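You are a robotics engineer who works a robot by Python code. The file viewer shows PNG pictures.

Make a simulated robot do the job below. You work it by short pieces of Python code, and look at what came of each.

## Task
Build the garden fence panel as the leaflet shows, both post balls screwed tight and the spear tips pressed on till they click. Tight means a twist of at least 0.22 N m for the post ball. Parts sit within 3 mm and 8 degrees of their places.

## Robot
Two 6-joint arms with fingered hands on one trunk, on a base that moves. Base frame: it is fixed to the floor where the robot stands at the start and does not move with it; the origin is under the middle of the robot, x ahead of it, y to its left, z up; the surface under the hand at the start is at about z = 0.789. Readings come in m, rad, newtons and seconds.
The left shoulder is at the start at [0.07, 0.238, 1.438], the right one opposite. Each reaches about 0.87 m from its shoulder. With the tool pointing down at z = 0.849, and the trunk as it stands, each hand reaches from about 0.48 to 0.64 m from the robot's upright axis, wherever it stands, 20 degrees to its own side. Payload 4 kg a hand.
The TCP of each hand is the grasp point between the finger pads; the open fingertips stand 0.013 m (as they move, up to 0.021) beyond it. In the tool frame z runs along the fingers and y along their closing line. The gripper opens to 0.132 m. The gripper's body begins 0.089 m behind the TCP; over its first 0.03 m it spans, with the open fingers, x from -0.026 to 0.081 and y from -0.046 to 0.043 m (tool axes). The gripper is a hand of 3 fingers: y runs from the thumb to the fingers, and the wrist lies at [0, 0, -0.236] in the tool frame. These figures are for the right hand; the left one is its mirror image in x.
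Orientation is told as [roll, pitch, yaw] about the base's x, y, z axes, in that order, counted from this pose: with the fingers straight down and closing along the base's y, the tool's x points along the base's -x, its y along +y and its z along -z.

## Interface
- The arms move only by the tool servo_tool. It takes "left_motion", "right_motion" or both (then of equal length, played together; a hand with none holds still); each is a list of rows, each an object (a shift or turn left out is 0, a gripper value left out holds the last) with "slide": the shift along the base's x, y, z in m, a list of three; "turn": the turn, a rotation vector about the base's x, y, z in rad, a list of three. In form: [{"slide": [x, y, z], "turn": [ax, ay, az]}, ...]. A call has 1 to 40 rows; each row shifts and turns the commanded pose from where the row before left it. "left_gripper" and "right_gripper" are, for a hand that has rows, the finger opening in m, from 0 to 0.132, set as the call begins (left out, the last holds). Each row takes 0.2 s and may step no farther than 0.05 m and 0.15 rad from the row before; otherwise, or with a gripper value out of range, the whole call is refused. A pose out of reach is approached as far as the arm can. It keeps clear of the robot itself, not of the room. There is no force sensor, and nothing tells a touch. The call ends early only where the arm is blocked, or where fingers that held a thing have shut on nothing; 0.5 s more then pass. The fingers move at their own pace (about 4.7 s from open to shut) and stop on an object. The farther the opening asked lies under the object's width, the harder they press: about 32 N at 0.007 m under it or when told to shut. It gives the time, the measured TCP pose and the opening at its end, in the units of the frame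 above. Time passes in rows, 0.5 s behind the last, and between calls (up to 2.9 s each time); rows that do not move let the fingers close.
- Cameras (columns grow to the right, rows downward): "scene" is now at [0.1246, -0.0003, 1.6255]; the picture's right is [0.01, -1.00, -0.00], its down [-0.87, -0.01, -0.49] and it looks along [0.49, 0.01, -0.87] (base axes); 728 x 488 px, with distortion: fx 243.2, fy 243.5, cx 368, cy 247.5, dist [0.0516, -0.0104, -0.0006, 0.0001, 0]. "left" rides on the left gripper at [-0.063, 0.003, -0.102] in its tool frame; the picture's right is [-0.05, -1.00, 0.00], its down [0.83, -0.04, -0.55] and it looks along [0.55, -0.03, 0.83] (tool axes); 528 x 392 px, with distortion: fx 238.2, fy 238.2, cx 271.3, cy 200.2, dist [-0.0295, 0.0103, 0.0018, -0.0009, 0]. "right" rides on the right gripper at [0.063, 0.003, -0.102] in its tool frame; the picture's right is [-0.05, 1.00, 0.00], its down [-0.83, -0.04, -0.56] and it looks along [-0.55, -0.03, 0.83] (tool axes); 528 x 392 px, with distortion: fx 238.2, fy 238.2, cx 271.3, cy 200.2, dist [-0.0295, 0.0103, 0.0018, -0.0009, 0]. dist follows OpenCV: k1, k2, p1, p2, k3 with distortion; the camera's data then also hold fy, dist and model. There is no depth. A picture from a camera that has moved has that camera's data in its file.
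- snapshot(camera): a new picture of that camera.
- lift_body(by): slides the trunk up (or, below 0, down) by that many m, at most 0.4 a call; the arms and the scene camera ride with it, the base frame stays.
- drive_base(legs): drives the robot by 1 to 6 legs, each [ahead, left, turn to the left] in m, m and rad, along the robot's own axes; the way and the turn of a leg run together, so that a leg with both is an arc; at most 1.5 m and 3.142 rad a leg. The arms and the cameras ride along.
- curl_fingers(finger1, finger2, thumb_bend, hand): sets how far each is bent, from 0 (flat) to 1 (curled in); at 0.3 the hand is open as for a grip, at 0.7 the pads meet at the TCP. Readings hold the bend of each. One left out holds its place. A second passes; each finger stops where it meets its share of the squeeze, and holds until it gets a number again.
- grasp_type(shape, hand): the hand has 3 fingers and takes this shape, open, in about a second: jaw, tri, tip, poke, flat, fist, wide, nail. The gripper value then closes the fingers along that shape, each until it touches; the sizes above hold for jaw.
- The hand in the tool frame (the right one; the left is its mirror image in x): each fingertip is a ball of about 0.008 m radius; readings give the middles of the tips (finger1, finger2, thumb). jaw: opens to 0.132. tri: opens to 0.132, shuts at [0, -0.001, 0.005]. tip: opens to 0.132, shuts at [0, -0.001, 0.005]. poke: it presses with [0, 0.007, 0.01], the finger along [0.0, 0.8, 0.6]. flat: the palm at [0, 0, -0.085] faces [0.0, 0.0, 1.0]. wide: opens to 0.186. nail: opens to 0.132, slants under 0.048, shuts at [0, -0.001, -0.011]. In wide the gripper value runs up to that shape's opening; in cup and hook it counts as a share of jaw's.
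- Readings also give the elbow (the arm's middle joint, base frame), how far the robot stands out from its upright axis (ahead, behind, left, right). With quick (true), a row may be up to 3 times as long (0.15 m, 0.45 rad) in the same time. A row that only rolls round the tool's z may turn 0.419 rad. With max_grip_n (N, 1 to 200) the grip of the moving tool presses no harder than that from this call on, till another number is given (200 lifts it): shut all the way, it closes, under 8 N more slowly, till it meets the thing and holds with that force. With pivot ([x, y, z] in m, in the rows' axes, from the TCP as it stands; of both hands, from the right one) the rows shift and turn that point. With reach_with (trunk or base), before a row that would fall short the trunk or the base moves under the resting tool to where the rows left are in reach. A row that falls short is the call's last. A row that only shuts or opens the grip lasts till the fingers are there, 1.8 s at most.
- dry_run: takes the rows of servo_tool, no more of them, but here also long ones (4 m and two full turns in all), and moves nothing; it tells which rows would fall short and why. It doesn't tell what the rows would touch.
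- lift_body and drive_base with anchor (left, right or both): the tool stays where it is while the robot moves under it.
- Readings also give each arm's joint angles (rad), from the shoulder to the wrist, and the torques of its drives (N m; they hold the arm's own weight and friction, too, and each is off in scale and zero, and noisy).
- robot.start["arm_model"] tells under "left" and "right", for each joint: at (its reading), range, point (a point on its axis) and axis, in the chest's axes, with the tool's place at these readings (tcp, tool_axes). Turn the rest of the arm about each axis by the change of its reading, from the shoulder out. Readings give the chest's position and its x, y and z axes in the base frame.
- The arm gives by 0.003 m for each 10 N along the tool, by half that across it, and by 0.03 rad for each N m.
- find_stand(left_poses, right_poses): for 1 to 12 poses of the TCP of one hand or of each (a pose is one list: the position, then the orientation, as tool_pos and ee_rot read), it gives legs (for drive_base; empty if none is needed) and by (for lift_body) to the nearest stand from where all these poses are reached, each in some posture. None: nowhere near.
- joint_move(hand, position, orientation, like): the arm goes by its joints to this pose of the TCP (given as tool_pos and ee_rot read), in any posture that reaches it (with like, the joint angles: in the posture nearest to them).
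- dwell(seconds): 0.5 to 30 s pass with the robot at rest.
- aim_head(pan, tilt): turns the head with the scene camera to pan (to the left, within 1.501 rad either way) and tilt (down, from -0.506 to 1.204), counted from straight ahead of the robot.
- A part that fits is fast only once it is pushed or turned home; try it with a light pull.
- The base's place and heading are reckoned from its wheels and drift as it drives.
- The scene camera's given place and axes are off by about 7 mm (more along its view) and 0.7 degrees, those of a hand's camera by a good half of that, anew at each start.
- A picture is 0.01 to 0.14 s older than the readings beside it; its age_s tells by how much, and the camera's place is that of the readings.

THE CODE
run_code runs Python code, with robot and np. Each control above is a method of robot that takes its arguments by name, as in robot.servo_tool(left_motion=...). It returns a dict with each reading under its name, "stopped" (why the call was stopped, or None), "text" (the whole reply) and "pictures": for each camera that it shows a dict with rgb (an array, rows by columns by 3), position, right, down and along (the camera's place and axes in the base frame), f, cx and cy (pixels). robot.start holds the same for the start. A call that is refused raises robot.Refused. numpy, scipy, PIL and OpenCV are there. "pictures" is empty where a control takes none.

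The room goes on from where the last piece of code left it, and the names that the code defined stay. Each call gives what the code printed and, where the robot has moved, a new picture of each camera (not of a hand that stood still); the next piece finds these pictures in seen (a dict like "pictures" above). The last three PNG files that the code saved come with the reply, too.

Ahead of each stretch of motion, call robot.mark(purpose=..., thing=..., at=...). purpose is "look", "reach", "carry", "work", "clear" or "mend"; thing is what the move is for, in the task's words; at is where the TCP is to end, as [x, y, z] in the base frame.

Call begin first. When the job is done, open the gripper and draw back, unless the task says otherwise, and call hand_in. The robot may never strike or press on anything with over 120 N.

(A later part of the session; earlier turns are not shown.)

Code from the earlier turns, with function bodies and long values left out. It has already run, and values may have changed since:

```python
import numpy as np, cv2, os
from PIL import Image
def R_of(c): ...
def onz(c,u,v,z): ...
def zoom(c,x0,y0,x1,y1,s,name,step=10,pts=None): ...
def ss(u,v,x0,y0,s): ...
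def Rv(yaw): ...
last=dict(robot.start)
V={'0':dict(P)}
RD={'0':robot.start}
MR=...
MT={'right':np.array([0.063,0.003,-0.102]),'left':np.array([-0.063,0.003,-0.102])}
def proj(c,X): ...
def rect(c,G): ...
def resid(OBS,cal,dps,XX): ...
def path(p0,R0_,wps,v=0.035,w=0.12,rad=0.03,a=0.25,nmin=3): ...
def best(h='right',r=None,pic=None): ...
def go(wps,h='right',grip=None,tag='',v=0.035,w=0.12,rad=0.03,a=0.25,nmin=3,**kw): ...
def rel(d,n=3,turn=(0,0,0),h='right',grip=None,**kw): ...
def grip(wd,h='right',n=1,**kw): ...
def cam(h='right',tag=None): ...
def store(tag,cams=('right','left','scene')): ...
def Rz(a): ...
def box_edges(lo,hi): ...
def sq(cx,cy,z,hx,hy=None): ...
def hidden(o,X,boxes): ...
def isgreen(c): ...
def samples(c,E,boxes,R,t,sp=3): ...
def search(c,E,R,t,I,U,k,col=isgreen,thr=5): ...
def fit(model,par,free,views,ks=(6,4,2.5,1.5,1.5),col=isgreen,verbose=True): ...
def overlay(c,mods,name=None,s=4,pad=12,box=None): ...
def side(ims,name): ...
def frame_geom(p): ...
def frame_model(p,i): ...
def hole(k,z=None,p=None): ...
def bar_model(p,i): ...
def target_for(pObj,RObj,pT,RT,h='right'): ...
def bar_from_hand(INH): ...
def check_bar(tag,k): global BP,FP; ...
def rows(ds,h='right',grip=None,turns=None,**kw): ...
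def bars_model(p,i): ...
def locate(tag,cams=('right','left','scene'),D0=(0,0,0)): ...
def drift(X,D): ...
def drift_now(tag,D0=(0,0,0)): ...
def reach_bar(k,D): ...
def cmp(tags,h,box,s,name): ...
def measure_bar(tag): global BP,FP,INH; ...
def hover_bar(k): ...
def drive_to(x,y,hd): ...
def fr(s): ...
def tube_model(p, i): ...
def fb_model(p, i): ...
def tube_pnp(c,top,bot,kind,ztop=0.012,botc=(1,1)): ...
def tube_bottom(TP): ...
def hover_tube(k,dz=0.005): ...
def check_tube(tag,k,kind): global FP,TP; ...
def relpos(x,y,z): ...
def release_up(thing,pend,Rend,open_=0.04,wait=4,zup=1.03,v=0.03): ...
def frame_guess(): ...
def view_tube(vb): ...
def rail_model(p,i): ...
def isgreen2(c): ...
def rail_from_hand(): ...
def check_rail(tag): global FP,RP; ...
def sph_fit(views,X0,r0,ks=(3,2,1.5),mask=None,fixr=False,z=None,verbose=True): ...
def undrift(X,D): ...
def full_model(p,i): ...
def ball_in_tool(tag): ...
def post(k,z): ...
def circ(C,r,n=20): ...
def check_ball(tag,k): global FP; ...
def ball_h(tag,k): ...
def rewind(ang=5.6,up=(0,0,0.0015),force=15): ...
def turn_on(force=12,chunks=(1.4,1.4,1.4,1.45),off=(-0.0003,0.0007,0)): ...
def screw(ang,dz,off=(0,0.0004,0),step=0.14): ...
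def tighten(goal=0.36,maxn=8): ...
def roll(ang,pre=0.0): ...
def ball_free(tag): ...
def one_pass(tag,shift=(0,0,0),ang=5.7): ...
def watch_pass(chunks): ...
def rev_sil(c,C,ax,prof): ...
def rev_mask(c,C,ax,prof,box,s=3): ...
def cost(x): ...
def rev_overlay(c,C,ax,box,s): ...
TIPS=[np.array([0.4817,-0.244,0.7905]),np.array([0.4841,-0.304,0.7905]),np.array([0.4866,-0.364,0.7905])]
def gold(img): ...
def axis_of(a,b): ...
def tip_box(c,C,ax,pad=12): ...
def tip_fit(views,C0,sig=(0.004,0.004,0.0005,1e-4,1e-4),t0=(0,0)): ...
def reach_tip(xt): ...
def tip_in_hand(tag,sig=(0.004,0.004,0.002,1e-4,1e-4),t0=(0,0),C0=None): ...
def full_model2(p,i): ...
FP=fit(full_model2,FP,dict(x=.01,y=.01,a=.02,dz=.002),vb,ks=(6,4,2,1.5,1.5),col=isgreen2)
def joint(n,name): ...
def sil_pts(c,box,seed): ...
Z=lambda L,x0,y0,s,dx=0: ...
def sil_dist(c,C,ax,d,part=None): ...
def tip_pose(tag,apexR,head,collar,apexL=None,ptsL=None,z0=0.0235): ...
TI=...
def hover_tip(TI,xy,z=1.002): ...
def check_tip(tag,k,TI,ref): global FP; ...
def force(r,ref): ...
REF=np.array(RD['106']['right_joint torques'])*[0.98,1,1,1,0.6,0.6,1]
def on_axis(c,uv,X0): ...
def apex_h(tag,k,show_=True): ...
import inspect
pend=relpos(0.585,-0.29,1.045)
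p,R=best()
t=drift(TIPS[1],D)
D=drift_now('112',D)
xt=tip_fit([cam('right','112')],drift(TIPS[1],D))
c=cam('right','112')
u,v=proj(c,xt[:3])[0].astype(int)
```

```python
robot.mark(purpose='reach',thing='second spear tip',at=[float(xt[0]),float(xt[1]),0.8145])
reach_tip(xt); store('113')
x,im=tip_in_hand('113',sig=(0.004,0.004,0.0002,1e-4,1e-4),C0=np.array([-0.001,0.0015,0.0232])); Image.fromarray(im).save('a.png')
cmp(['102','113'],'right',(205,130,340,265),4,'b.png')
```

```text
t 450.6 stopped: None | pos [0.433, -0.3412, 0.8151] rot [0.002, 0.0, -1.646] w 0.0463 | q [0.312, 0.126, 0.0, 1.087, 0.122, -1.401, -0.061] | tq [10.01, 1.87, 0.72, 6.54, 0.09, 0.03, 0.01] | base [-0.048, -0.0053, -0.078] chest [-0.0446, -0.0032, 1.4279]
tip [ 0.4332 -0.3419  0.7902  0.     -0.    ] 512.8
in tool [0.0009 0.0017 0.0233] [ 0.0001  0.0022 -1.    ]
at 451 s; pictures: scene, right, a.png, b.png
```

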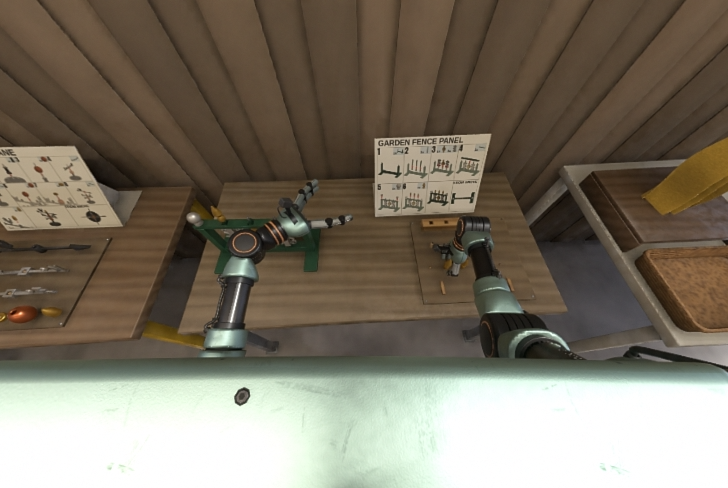

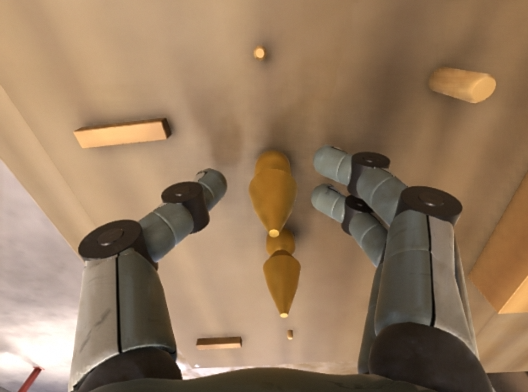

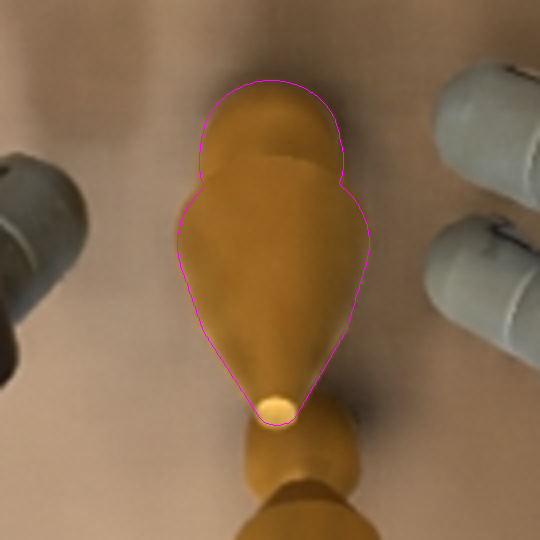

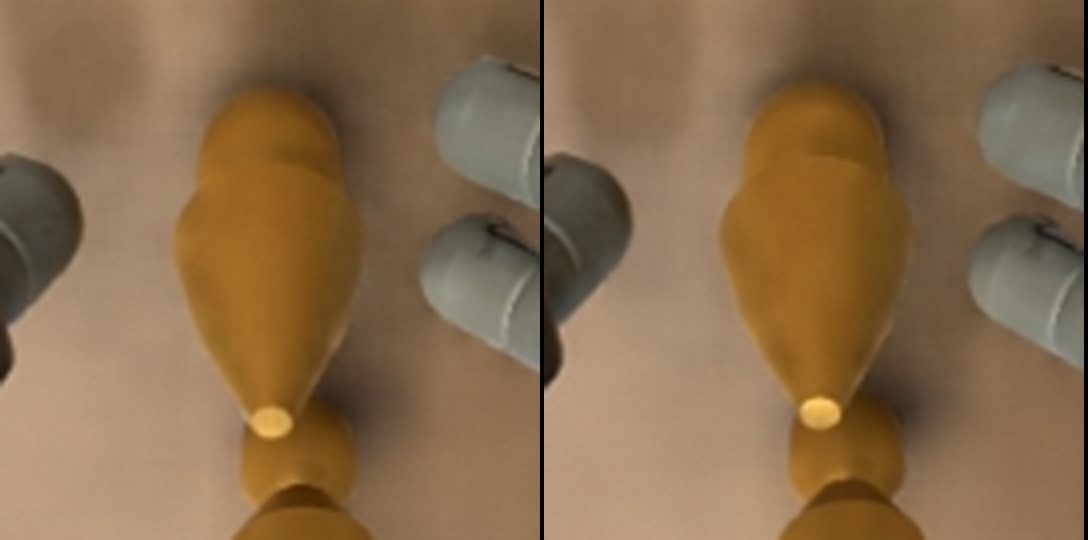

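```python
rows([[0,0.0008,0.001]]+[[0,0,0]]*6,grip=0.0,max_grip_n=10)
store('114'); cmp(['105','113','114'],'right',(205,130,340,265),3,'b.png')
```

```text
t 452.5 stopped: None | pos [0.4319, -0.3395, 0.8155] rot [0.0, 0.0, -1.646] w 0.0121 | q [0.312, 0.126, 0.0, 1.093, 0.12, -1.405, -0.061] | tq [10.61, 2.49, 0.62, 6.22, 0.08, 0.04, 0.0] | base [-0.048, -0.0053, -0.076] chest [-0.0445, -0.0032, 1.4278]
at 452 s; pictures: scene, right, b.png
```

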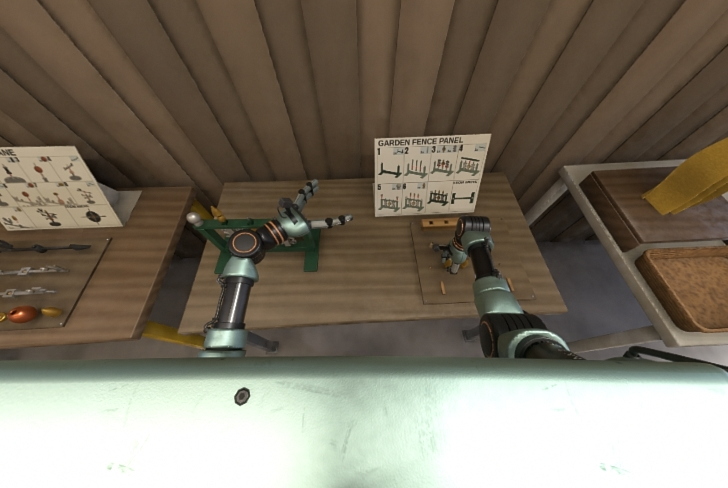

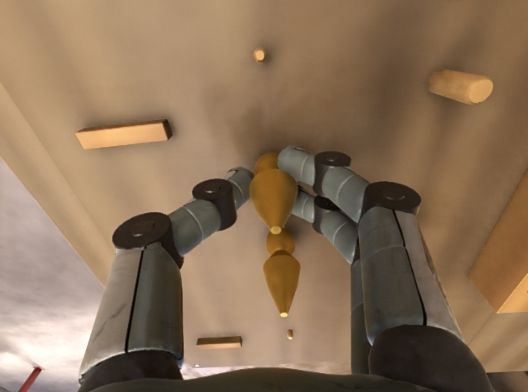

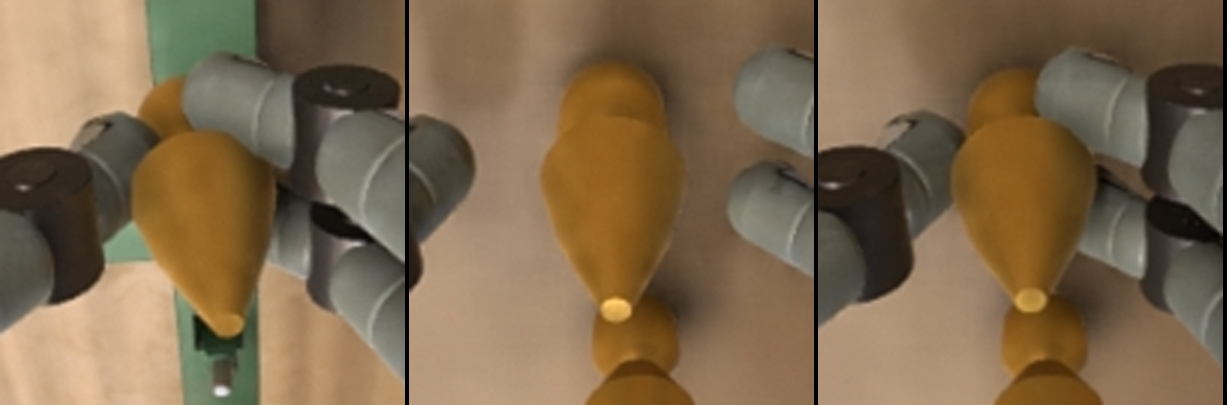

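```python
r=robot.snapshot(camera='right'); print(r['text'][:900])
store('115'); cmp(['105','114','115'],'right',(205,130,340,265),3,'b.png')
for t_ in ('103','104','105','114'):
    if t_ in RD: print(t_,RD[t_]['right_width'],RD[t_]['right_bend'],RD[t_]['right_fingertips'],RD[t_]['right_tool_pos'])
```

```text
taken
103 0.0079 [0.69, 0.67, 0.66] [[0.0119, 0.0099, 0.0056], [-0.0115, 0.012, 0.0063], [-0.0004, -0.0161, 0.0035]] [0.4408, -0.2812, 0.8146]
104 0.0087 [0.7, 0.69, 0.66] [[0.0115, 0.0067, 0.0046], [-0.0124, 0.0113, 0.0051], [-0.0009, -0.013, 0.0029]] [0.5387, -0.2115, 1.055]
105 0.0079 [0.71, 0.69, 0.67] [[0.0115, 0.0067, 0.0046], [-0.0124, 0.0113, 0.0051], [-0.0009, -0.013, 0.0029]] [0.5584, 0.3605, 1.0539]
114 0.0121 [0.67, 0.66, 0.66] [[0.012, 0.0124, 0.0042], [-0.0118, 0.0141, 0.0048], [0.0003, -0.0165, 0.0039]] [0.4319, -0.3395, 0.8155]
at 452 s; pictures: b.png
```

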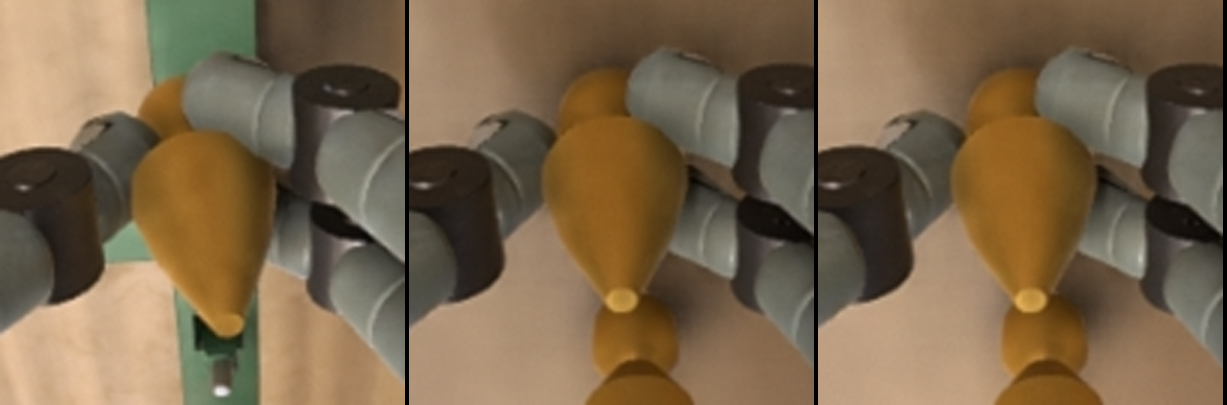

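```python
frame_guess(); st=hole(0,0.9965); print(st)
robot.mark(purpose='carry',thing='second spear tip',at=[float(st[0]),float(st[1]),1.0145])
p,R=best()
go([(p+[0,0,0.065],R),(relpos(0.595,-0.22,1.054),R)],v=0.03,rad=0.02,a=0.3)
store('116'); print(last['right_fingertips']); cmp(['105','115','116'],'right',(205,130,340,265),3,'b.png')
```

```text
[0.5562 0.3189 0.9965]
t 455.8 stopped: None | pos [0.5284, -0.269, 1.0557] rot [0.0, 0.0, -1.646] w 0.0083 | q [0.663, -0.04, 0.0, 1.319, -0.035, -1.981, 0.009] | tq [15.13, -0.06, 0.71, 6.1, 0.17, 0.07, -0.03] | base [-0.048, -0.0053, -0.076] chest [-0.0438, -0.0032, 1.4276]
[[0.0121, 0.0075, 0.004], [-0.012, 0.0133, 0.0045], [0.0, -0.0114, 0.0027]]
at 456 s; pictures: scene, right, b.png
```

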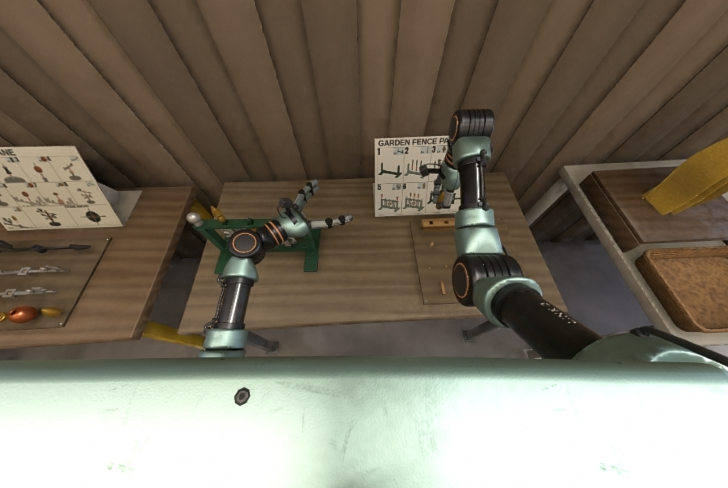

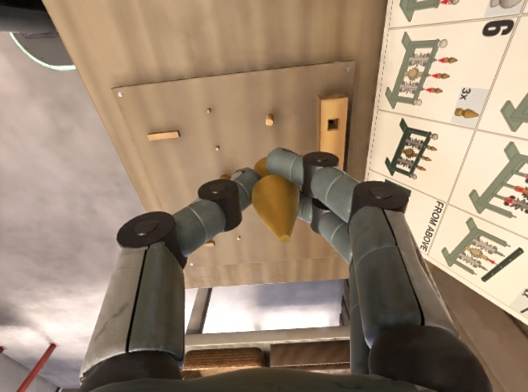

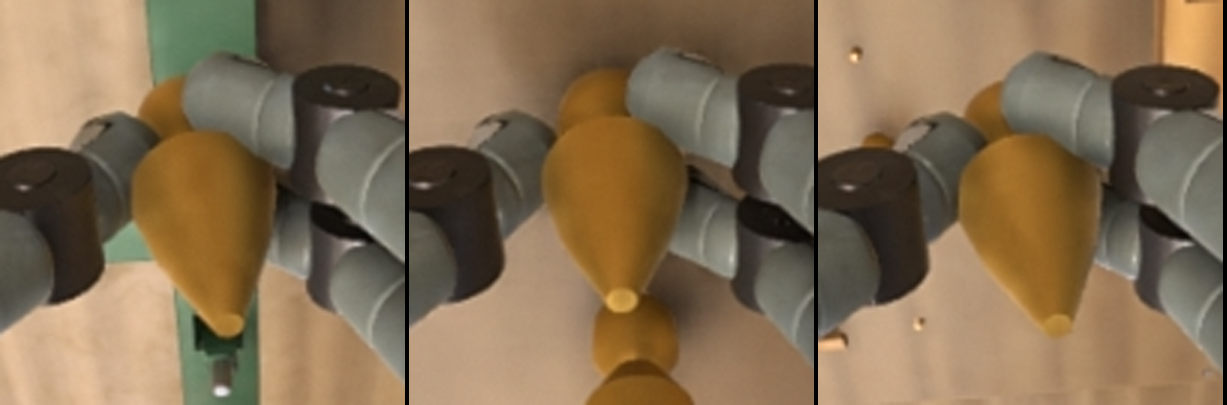

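```python
drive_to(-0.022,0.319+0.215,-0.06)
store('117'); vb=[cam(c,'117') for c in ('right','left','scene')]
frame_guess(); FP=fit(full_model2,FP,dict(x=.01,y=.01,a=.02,dz=.002),vb,ks=(6,4,2,1.5,1.5),col=isgreen2)
print(hole(0,0.9965))
zoom(vb[0],235,135,315,255,8,'a.png')
p,R=best(); u,v=proj(vb[1],p)[0].astype(int); print(u,v)
zoom(vb[1],u-25,v-40,u+30,v+35,12,'b.png'); print(u-25,v-40)
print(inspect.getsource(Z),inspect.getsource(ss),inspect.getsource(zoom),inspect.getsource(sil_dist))
```

```text
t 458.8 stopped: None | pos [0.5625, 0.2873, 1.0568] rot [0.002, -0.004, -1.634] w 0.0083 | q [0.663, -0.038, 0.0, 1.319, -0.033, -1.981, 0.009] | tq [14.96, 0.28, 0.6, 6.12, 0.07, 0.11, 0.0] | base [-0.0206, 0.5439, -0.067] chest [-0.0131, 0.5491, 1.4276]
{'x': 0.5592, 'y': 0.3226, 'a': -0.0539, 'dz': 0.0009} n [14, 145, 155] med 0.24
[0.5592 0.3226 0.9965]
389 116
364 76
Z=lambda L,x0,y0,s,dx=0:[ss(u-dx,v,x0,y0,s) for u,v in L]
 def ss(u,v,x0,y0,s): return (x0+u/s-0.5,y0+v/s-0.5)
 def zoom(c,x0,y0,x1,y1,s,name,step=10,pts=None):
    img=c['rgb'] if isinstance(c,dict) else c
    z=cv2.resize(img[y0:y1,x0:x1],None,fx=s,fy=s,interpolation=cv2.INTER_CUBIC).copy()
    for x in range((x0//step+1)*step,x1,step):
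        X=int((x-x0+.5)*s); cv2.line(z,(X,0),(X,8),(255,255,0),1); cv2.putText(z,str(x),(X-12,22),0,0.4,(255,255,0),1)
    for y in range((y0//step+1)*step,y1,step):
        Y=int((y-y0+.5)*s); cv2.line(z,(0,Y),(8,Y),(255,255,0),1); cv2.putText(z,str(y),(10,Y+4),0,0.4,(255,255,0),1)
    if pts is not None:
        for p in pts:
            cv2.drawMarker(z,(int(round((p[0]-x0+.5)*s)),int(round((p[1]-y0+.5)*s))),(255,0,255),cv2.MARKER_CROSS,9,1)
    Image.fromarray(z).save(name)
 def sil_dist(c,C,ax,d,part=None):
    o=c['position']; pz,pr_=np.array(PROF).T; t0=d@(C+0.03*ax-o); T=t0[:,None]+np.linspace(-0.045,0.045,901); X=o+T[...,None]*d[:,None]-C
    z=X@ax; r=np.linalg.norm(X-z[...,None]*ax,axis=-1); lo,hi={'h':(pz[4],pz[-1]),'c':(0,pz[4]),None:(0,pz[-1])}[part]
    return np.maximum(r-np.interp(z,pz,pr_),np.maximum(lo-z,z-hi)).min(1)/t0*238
at 459 s; pictures: scene, right, left, a.png, b.png
```

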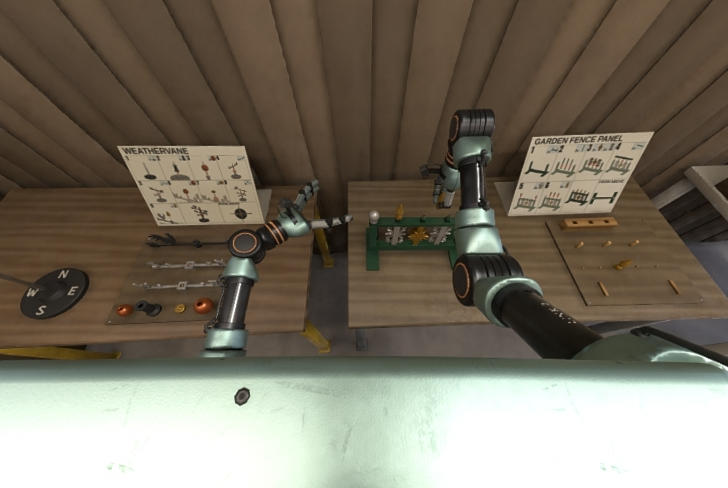

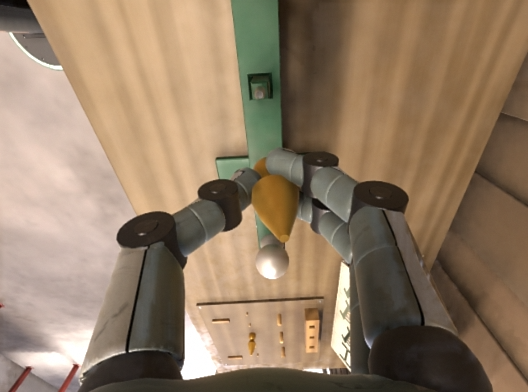

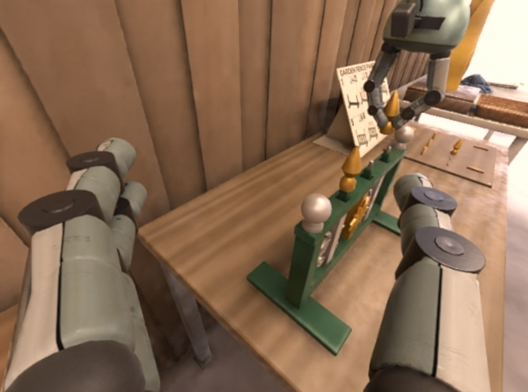

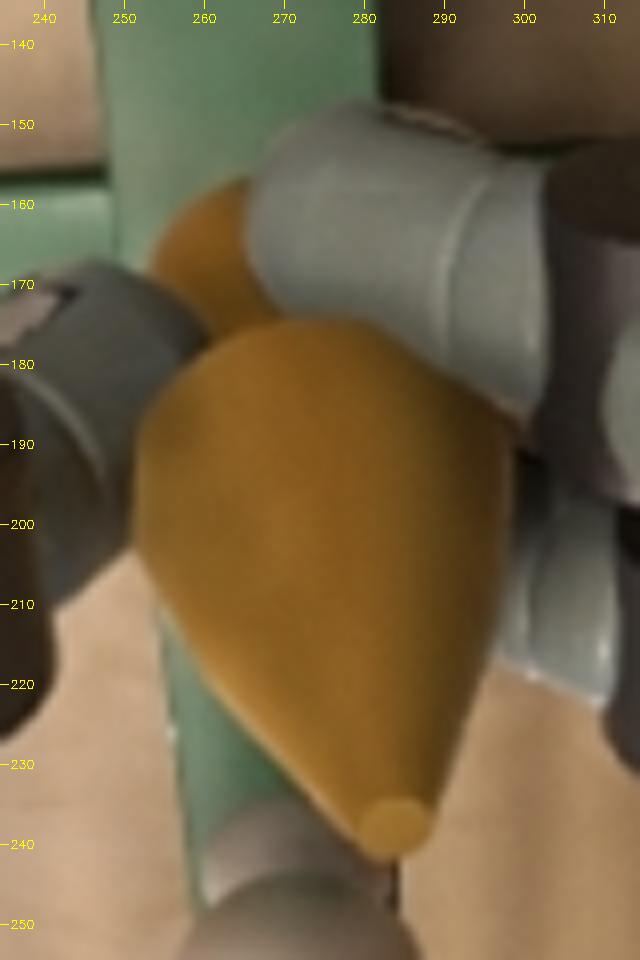

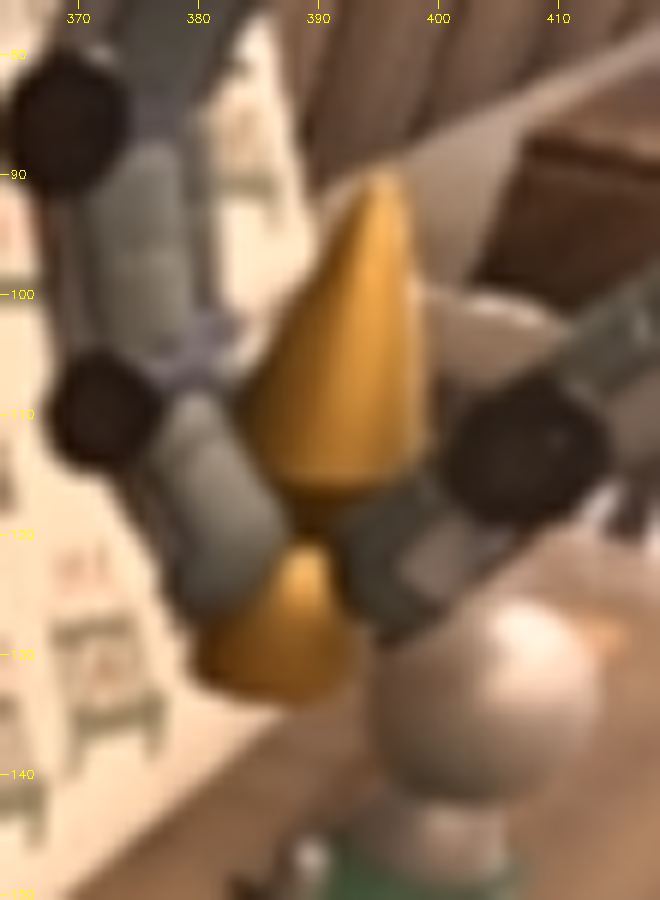

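```python
TI1=TI
TI=tip_pose('117',ss(396,828,235,135,8),Z([(133,520),(137,440),(180,368),(270,321),(512,480),(505,600),(465,740),(205,678),(290,778)],235,135,8),Z([(153,260),(175,215),(205,192),(240,178)],235,135,8),
   ss(386,170,364,76,12),Z([(310,270),(240,400),(428,380),(420,280),(192,665),(280,703),(355,665),(215,690)],364,76,12))
print(TI1)
R2=R_of(V['117']['right'])@MR['right'].T; p2=V['117']['right']['position']-R2@MT['right']
Image.fromarray(rev_overlay(vb[0],p2+R2@TI[0],R2@TI[1],(225,135,320,255),5)).save('a.png')
Fr=fit(full_model2,FP,dict(x=.003,y=.003,a=.01,dz=.002),vb[:1],ks=(2,1.5,1.5),col=isgreen2)
zoom(vb[0],235,60,290,115,10,'b.png',pts=[proj(vb[0],hole(0,0.9965))[0],proj(vb[0],hole(0,0.9965+Fr['dz'],Fr))[0]])
print(p2,best()[0])
```

```text
tip in tool [-0.0018 -0.0003  0.0209] axis [ 0.0235  0.0975 -0.995 ] left offs [-0.0012  0.0004 -0.0001] 
 res [-0.6 -0.5 -0.4  0.8  1.8  0.6 -0.2  0.2  0.1  0.2  0.3 -0.9 -0.1 -0.2 -0.5 -1.3 -0.5  0.2 -0.1  0.1  0.6 -0.3 -0.4 -0.  -0.1  0.1  0.6  0.1  0.5]
(array([-0.001 , -0.0015,  0.0222]), array([-0.0067,  0.1009, -0.9949]))
{'x': 0.5594, 'y': 0.322, 'a': -0.0526, 'dz': 0.001} n [14] med 0.25
[0.5627 0.2873 1.054 ] [0.5626 0.2873 1.0554]
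at 459 s; pictures: a.png, b.png
```

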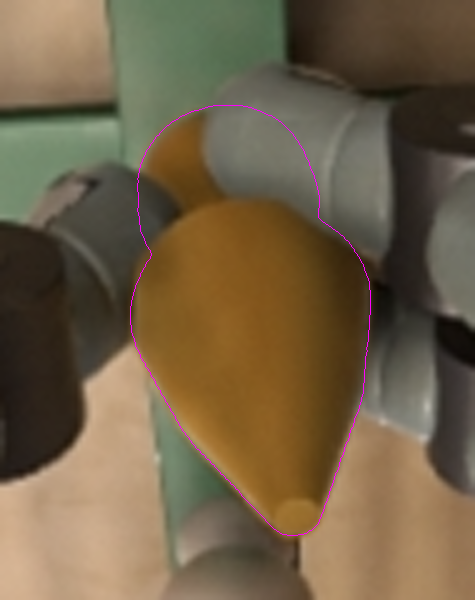

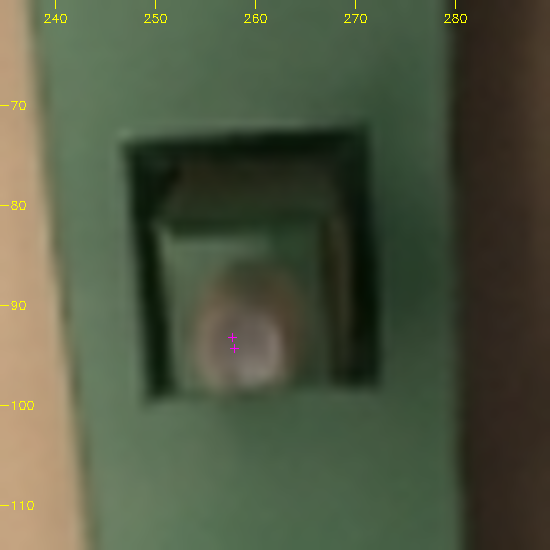

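```python
TI=(np.array([-0.0018,-0.0003,0.0215]),np.array([0.012,0.098,-0.995]))
hover_tip(TI,[0.5598,0.3222]); REF=np.array(last['right_joint torques'])
store('118'); check_tip('118',0,TI,REF)
```

```text
t 460.3 stopped: None | pos [0.5584, 0.3219, 1.0227] rot [0.095, 0.021, -1.634] w 0.0083 | q [0.538, -0.122, 0.0, 1.414, -0.093, -1.855, 0.024] | tq [12.85, -1.18, 0.59, 6.68, 0.21, 0.15, -0.02] | base [-0.0206, 0.5439, -0.067] chest [-0.0133, 0.5451, 1.4271]
{'x': 0.5585, 'y': 0.3227, 'a': -0.0535, 'dz': 0.0022} n [151, 154] med 0.24
{'x': 0.5582, 'y': 0.3252, 'a': -0.0567, 'dz': 0.0021} n [12] med 0.18
base [0.5587 0.3212 1.0007] axis [ 0.0031 -0.0106  0.9998] 
stud-base: right [-0.0005  0.004  -0.0021] kin [-0.0009  0.0019 -0.0045]
at 460 s; pictures: scene, right, a.png
```

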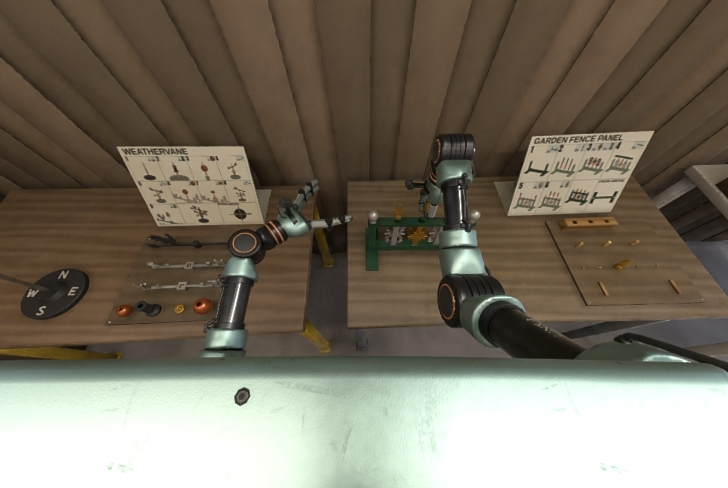

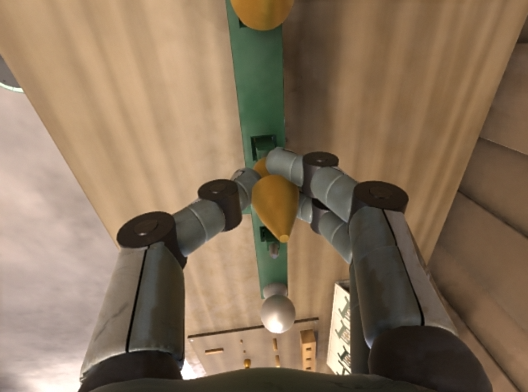

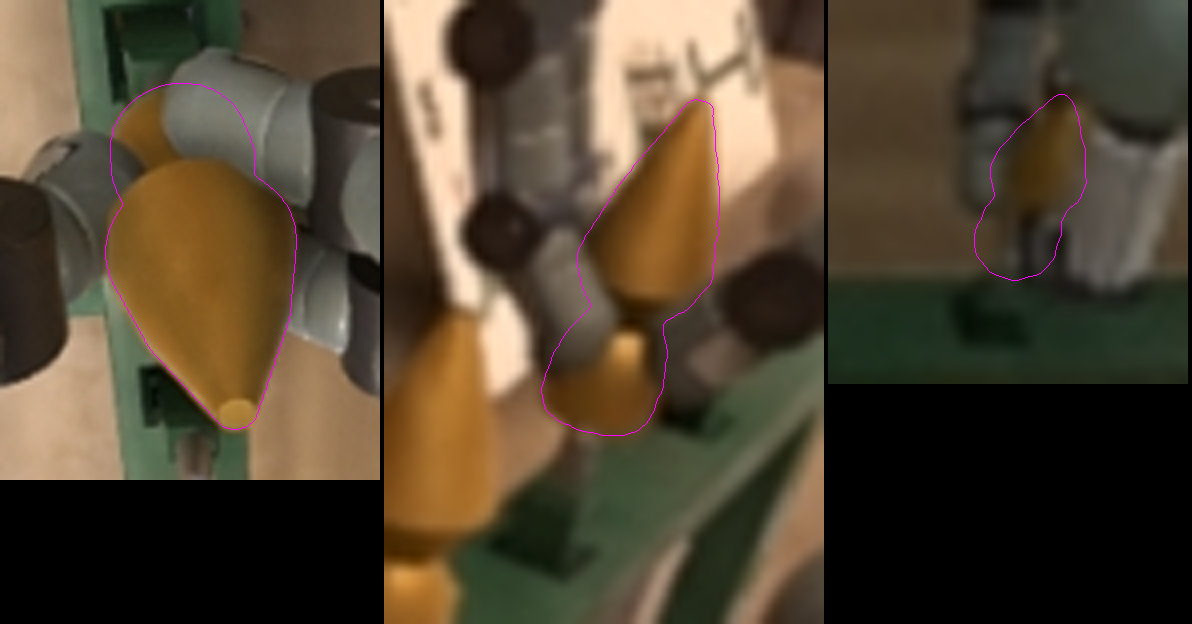

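```python
c8=cam('right','118'); c7=cam('right','117')
zoom(c8,240,125,295,170,10,'t1.png'); zoom(c8,250,218,295,263,10,'t2.png',pts=[proj(c8,hole(-1,0.9965+0.001))[0]]); joint(2,'a.png')
print([k for k in V if k>='100' and len(k)==3])
cmp(['106','107','118'],'right',(225,115,320,265),4,'b.png')
for t_ in ('106','107','108','109','118'): print(t_,RD[t_]['right_tool_pos'],RD[t_]['right_ee_rot'])
```

```text
['100', '101', '102', '103', '104', '105', '106', '107', '108', '109', '110', '111', '112', '113', '114', '115', '116', '117', '118']
106 [0.5608, 0.4021, 1.0263] [0.103, 0.001, -1.634]
107 [0.5606, 0.4015, 1.0145] [0.105, 0.002, -1.634]
108 [0.5601, 0.4012, 1.0137] [0.108, 0.001, -1.633]
109 [0.5602, 0.4011, 1.0129] [0.109, 0.002, -1.635]
118 [0.5584, 0.3219, 1.0227] [0.095, 0.021, -1.634]
at 460 s; pictures: a.png, b.png
```

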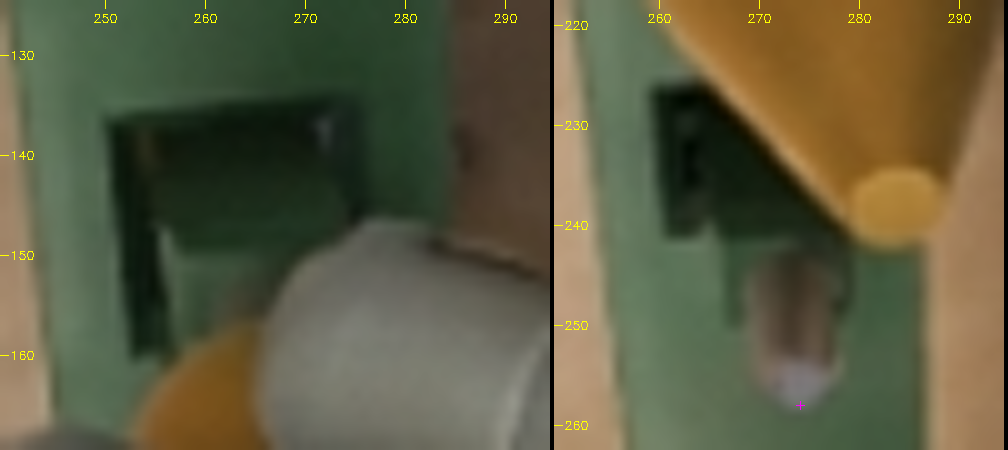

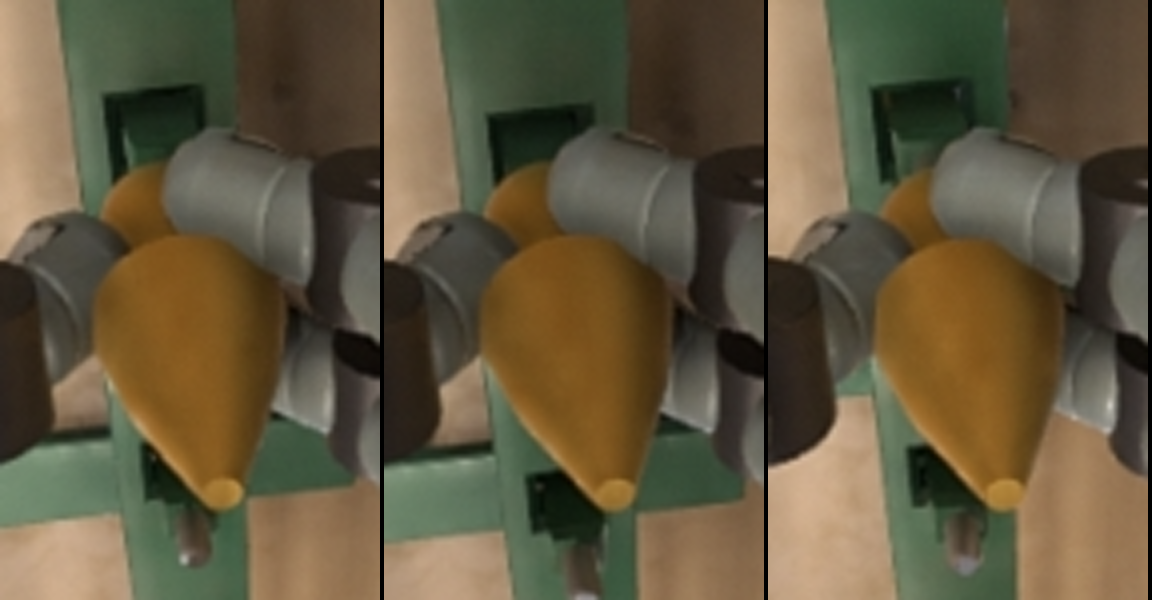

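```python
zt=FP['zp']+0.0134; print(zt)
def hole_off(tag,cs,TI_,nxt=None,z=None):
    c=cam('right',tag); R2=R_of(V[tag]['right'])@MR['right'].T; p2=V[tag]['right']['position']-R2@MT['right']; C=p2+R2@TI_[0]
    for dz in (0,0.002):
        P=[onz(c,u,v,zt+dz) for u,v in cs]; w=np.linalg.norm(P[1]-P[0]); mid=(P[0]+P[1])/2; e=(P[1]-P[0])/w; ctr=mid+np.array([e[1],-e[0],0])*w/2
        print(tag,dz,'w',round(w,4),'ctr',ctr,'ctr-C',ctr-C, '' if len(P)<3 else ('l',np.linalg.norm(P[2]-P[0]).round(4),(P[2]+P[1])/2-C), '' if nxt is None else ('next',onz(c,*nxt,zt+dz)-P[0]))
hole_off('118',[(250.2,136.3),(275.6,133.6),(252.8,160.6)],TI,(259.2,226.2))
hole_off('117',[(247.0,74.0),(271.0,71.9),(249.0,99.6)],TI)
hole_off('106',Z([(105,95),(203,86)],225,115,4),TI1,ss(143,449,225,115,4))
hole_off('107',Z([(487-384,114),(594-384,104)],225,115,4),TI1,ss(527-384,476,225,115,4))
print(onz(c7,258.9,94.5,0.9965),onz(c7,258.9,94.5,0.9985))
```

```text
0.9663717707394028
118 0 w 0.0178 ctr [0.5585 0.3229 0.9664] ctr-C [-0.0003  0.0018 -0.0343] ('l', np.float64(0.0183), array([-0.0004,  0.0015, -0.0343])) ('next', array([-0.0045, -0.0801,  0.    ]))
118 0.002 w 0.0176 ctr [0.5584 0.3237 0.9684] ctr-C [-0.0003  0.0025 -0.0323] ('l', np.float64(0.018), array([-0.0005,  0.0023, -0.0323])) ('next', array([-0.0044, -0.0791,  0.    ]))
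117 0 w 0.0175 ctr [0.5599 0.3222 0.9664] ctr-C [-0.0025  0.0367 -0.0661] ('l', np.float64(0.0177), array([-0.0029,  0.0366, -0.0661])) 
117 0.002 w 0.0173 ctr [0.56   0.3225 0.9684] ctr-C [-0.0024  0.037  -0.0641] ('l', np.float64(0.0176), array([-0.0028,  0.0369, -0.0641])) 
106 0 w 0.0175 ctr [0.5625 0.3987 0.9664] ctr-C [ 0.001  -0.0022 -0.0363]  ('next', array([-0.0042, -0.0821,  0.    ]))
106 0.002 w 0.0173 ctr [0.5625 0.3996 0.9684] ctr-C [ 0.0009 -0.0013 -0.0343]  ('next', array([-0.0041, -0.0811,  0.    ]))
107 0 w 0.018 ctr [0.5603 0.3974 0.9664] ctr-C [ 0.0006 -0.0015 -0.0246]  ('next', array([-0.004 , -0.0805,  0.    ]))
107 0.002 w 0.0177 ctr [0.5602 0.3982 0.9684] ctr-C [ 0.0005 -0.0006 -0.0226]  ('next', array([-0.004 , -0.0794,  0.    ]))
[0.5599 0.3217 0.9965] [0.56   0.322  0.9985]
at 460 s; pictures: none, as the robot has not moved
```

```python
rows([[-0.0002,0.002,0],[0,0,-0.001],[0,0,-0.003],[0,0,-0.003],[0,0,-0.003]]); print(force(last,REF))
store('119'); check_tip('119',0,TI,REF); cmp(['107','118','119'],'right',(225,115,320,265),4,'b.png')
```

```text
t 461.6 stopped: None | pos [0.5571, 0.3243, 1.0149] rot [0.099, 0.023, -1.632] w 0.0083 | q [0.529, -0.124, 0.0, 1.398, -0.091, -1.829, 0.026] | tq [11.46, 0.59, 0.67, 5.04, -0.38, 0.02, 0.01] | base [-0.0206, 0.5439, -0.067] chest [-0.0139, 0.5459, 1.4274]
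[0.1 2.5 4.1]
{'x': 0.5583, 'y': 0.3226, 'a': -0.0532, 'dz': 0.0015} n [151, 147] med 0.25
{'x': 0.5591, 'y': 0.3225, 'a': -0.0571, 'dz': 0.0016} n [6] med 0.07
base [0.559  0.3228 0.9925] axis [-0.0015 -0.0103  0.9998] 
stud-base: right [ 0.0001 -0.0004  0.0056] kin [-0.0007 -0.0003  0.0036]
at 462 s; pictures: scene, right, a.png, b.png
```

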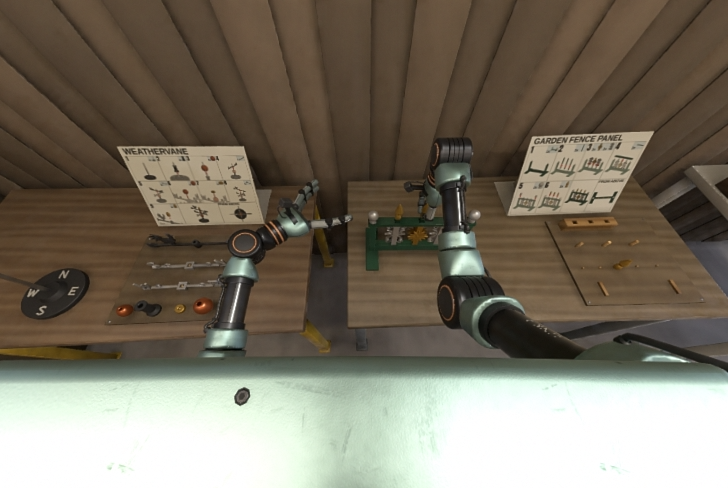

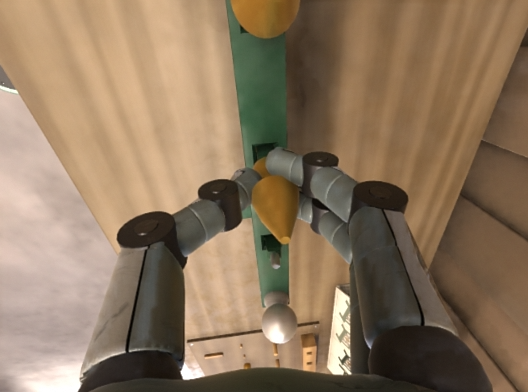

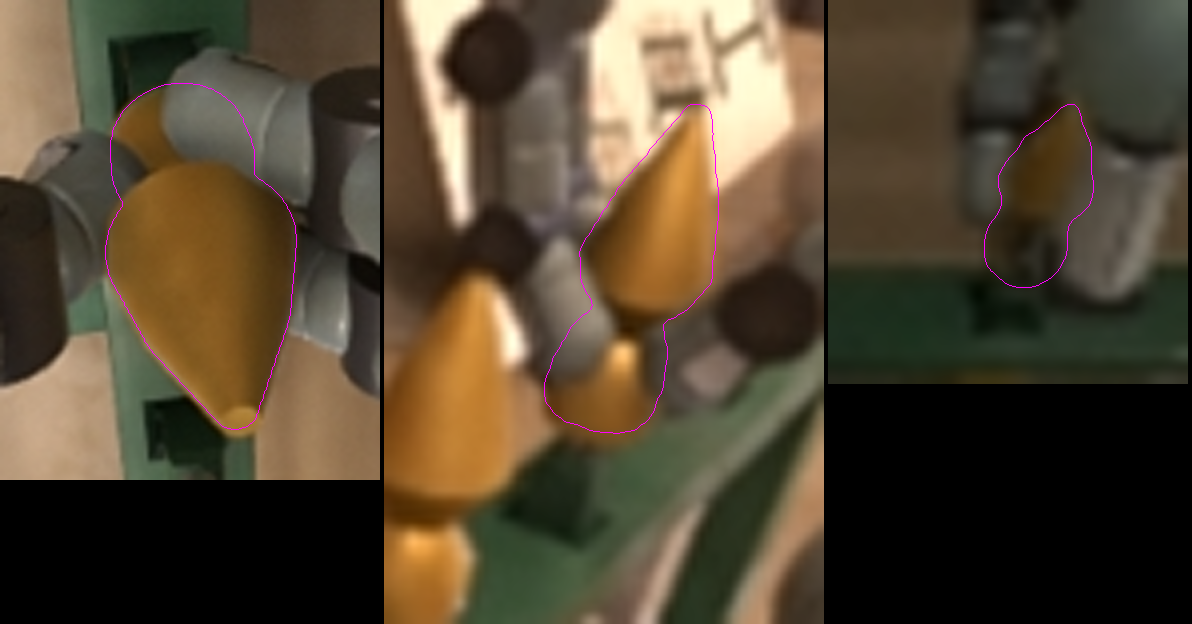

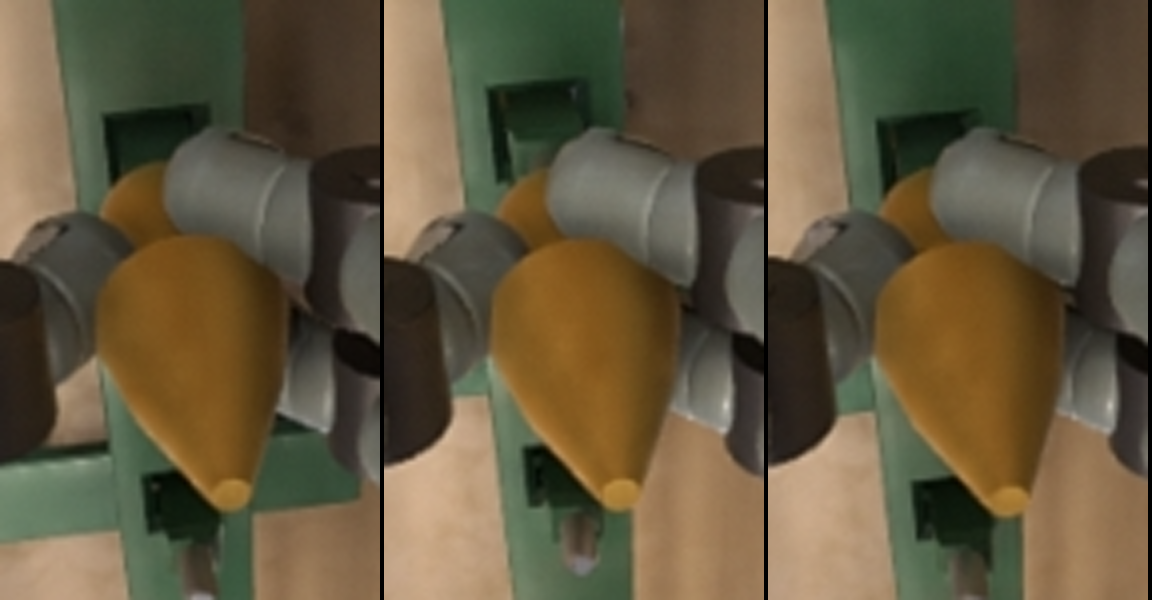

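```python
robot.mark(purpose='work',thing='second spear tip',at=[0.557,0.3235,1.009])
rows([[-0.0005,0,-0.001],[-0.0005,0,-0.001]]+[[0,0,-0.002]]*5,grip=0.0,max_grip_n=26); print(force(last,REF))
store('120'); Image.fromarray(apex_h('120',0)).save('t1.png'); Image.fromarray(apex_h('120',1)).save('t2.png'); joint(2,'a.png'); cmp(['110','119','120'],'right',(225,115,320,265),4,'b.png'); print(best()[0], last['right_fingertips'])
```

```text
t 463.4 stopped: None | pos [0.5565, 0.3257, 1.0081] rot [0.104, 0.021, -1.633] w 0.0083 | q [0.52, -0.124, 0.0, 1.388, -0.094, -1.803, 0.026] | tq [6.57, -0.75, 0.63, 1.65, -0.2, -0.28, 0.0] | base [-0.0206, 0.5439, -0.067] chest [-0.0159, 0.5463, 1.4276]
[ 0.3  1.1 13.6]
[0.5569 0.3252 1.0077] [[0.0121, 0.0075, 0.004], [-0.0119, 0.0136, 0.004], [-0.0001, -0.0106, 0.0018]]
at 463 s; pictures: scene, right, a.png, b.png
```

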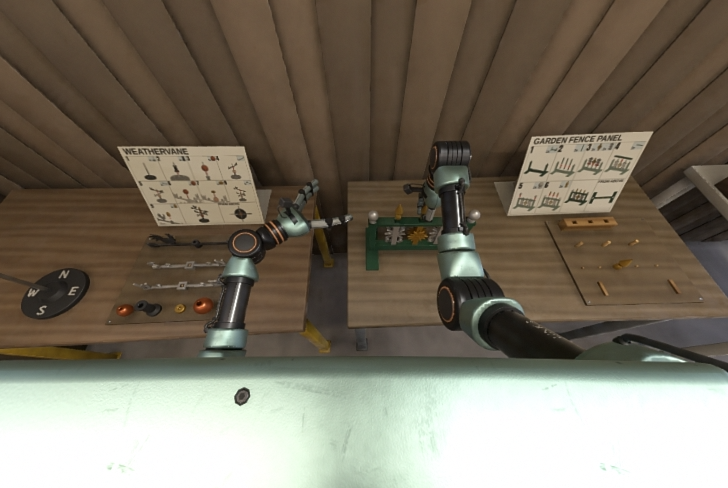

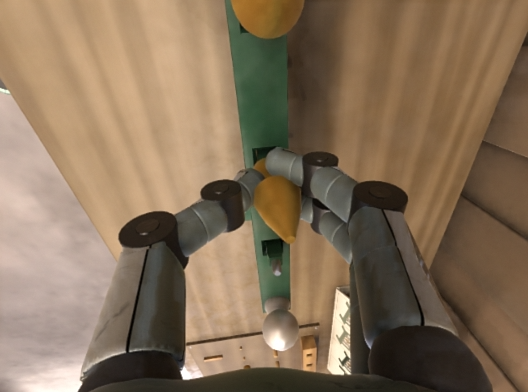

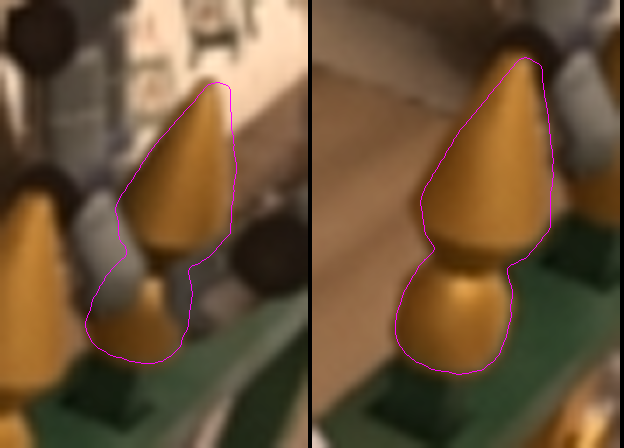

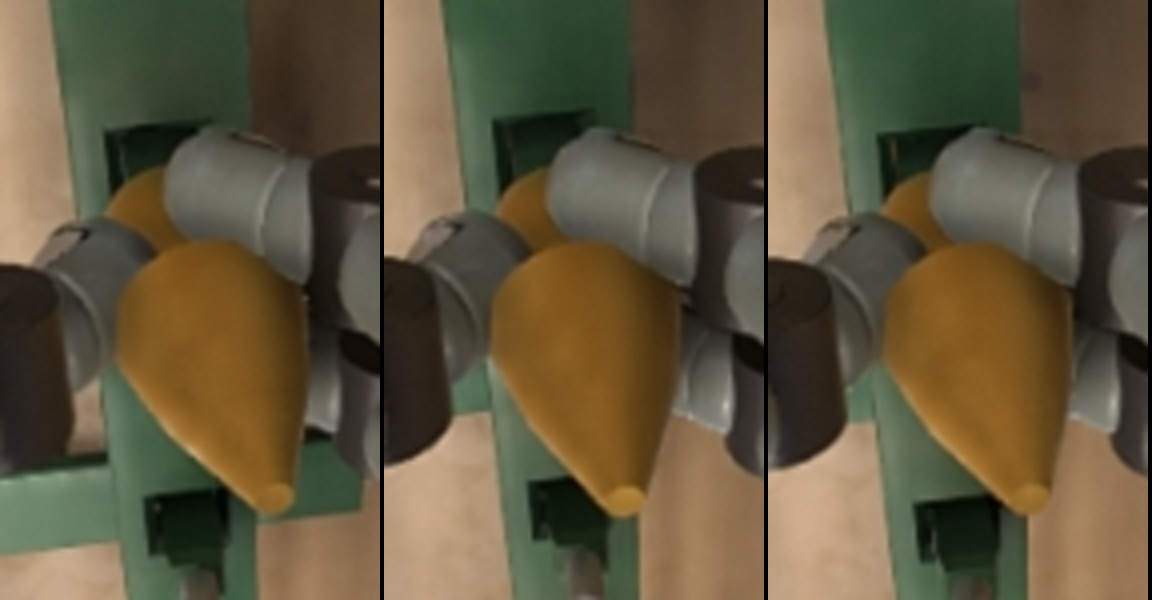

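```python
rows([[0,-0.0005,-0.003]]*2); print(force(last,REF),best()[0])
store('121'); Image.fromarray(apex_h('120',0)).save('t1.png'); Image.fromarray(apex_h('121',0)).save('t2.png'); joint(2,'a.png')
```

```text
t 464.1 stopped: None | pos [0.5573, 0.3244, 1.0086] rot [0.114, 0.022, -1.632] w 0.0096 | q [0.522, -0.122, 0.0, 1.379, -0.091, -1.789, 0.026] | tq [3.17, 0.71, 0.77, -1.17, -0.25, -0.12, 0.02] | base [-0.0207, 0.5439, -0.067] chest [-0.0182, 0.5477, 1.4293]
[-1.6  1.5 22.4] [0.5576 0.3244 1.0076]
at 464 s; pictures: scene, a.png
```

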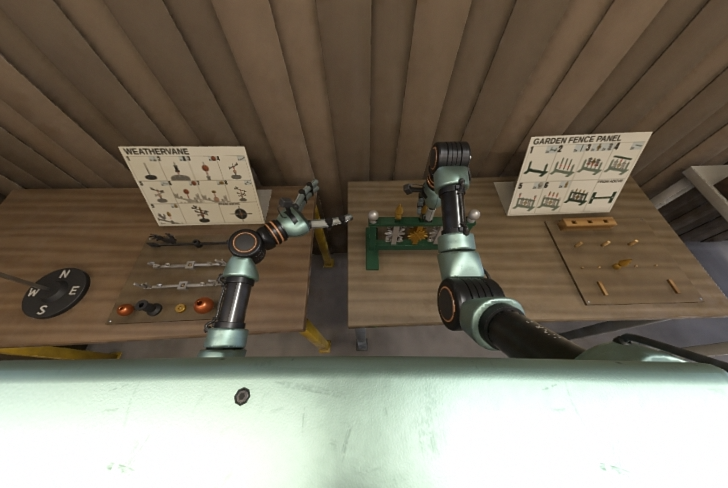

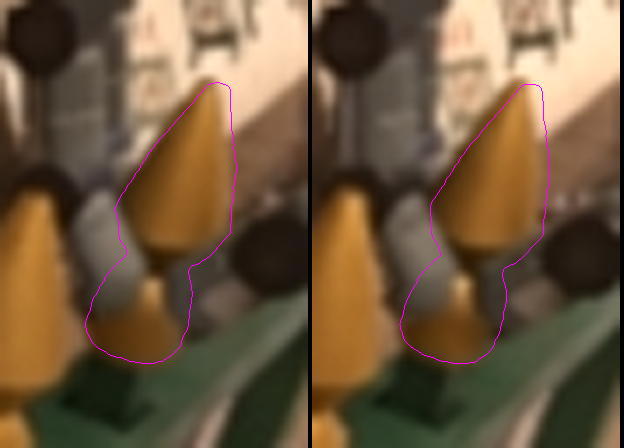

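```python
rows([[0,0,0.006]]*2+[[0,0,0.0035]]*2); print(force(last,REF),best()[0])
store('122'); c=cam('left','122'); u,v=proj(c,hole(0,0.975))[0].astype(int)
cmp(['119','121','122'],'left',(u-22,v-30,u+18,v+20),10,'a.png')
cmp(['121','122'],'left',(u-45,v+10,u+15,v+90),8,'b.png')
```

```text
t 465.2 stopped: None | pos [0.5557, 0.3256, 1.0114] rot [0.096, 0.024, -1.632] w 0.0095 | q [0.52, -0.124, 0.0, 1.403, -0.091, -1.827, 0.024] | tq [14.49, 0.41, 0.64, 6.99, -0.67, -0.11, 0.0] | base [-0.0206, 0.5439, -0.067] chest [-0.013, 0.5461, 1.4275]
[ 1.4  3.6 -2.6] [0.5558 0.3253 1.0112]
at 465 s; pictures: scene, right, a.png, b.png
```

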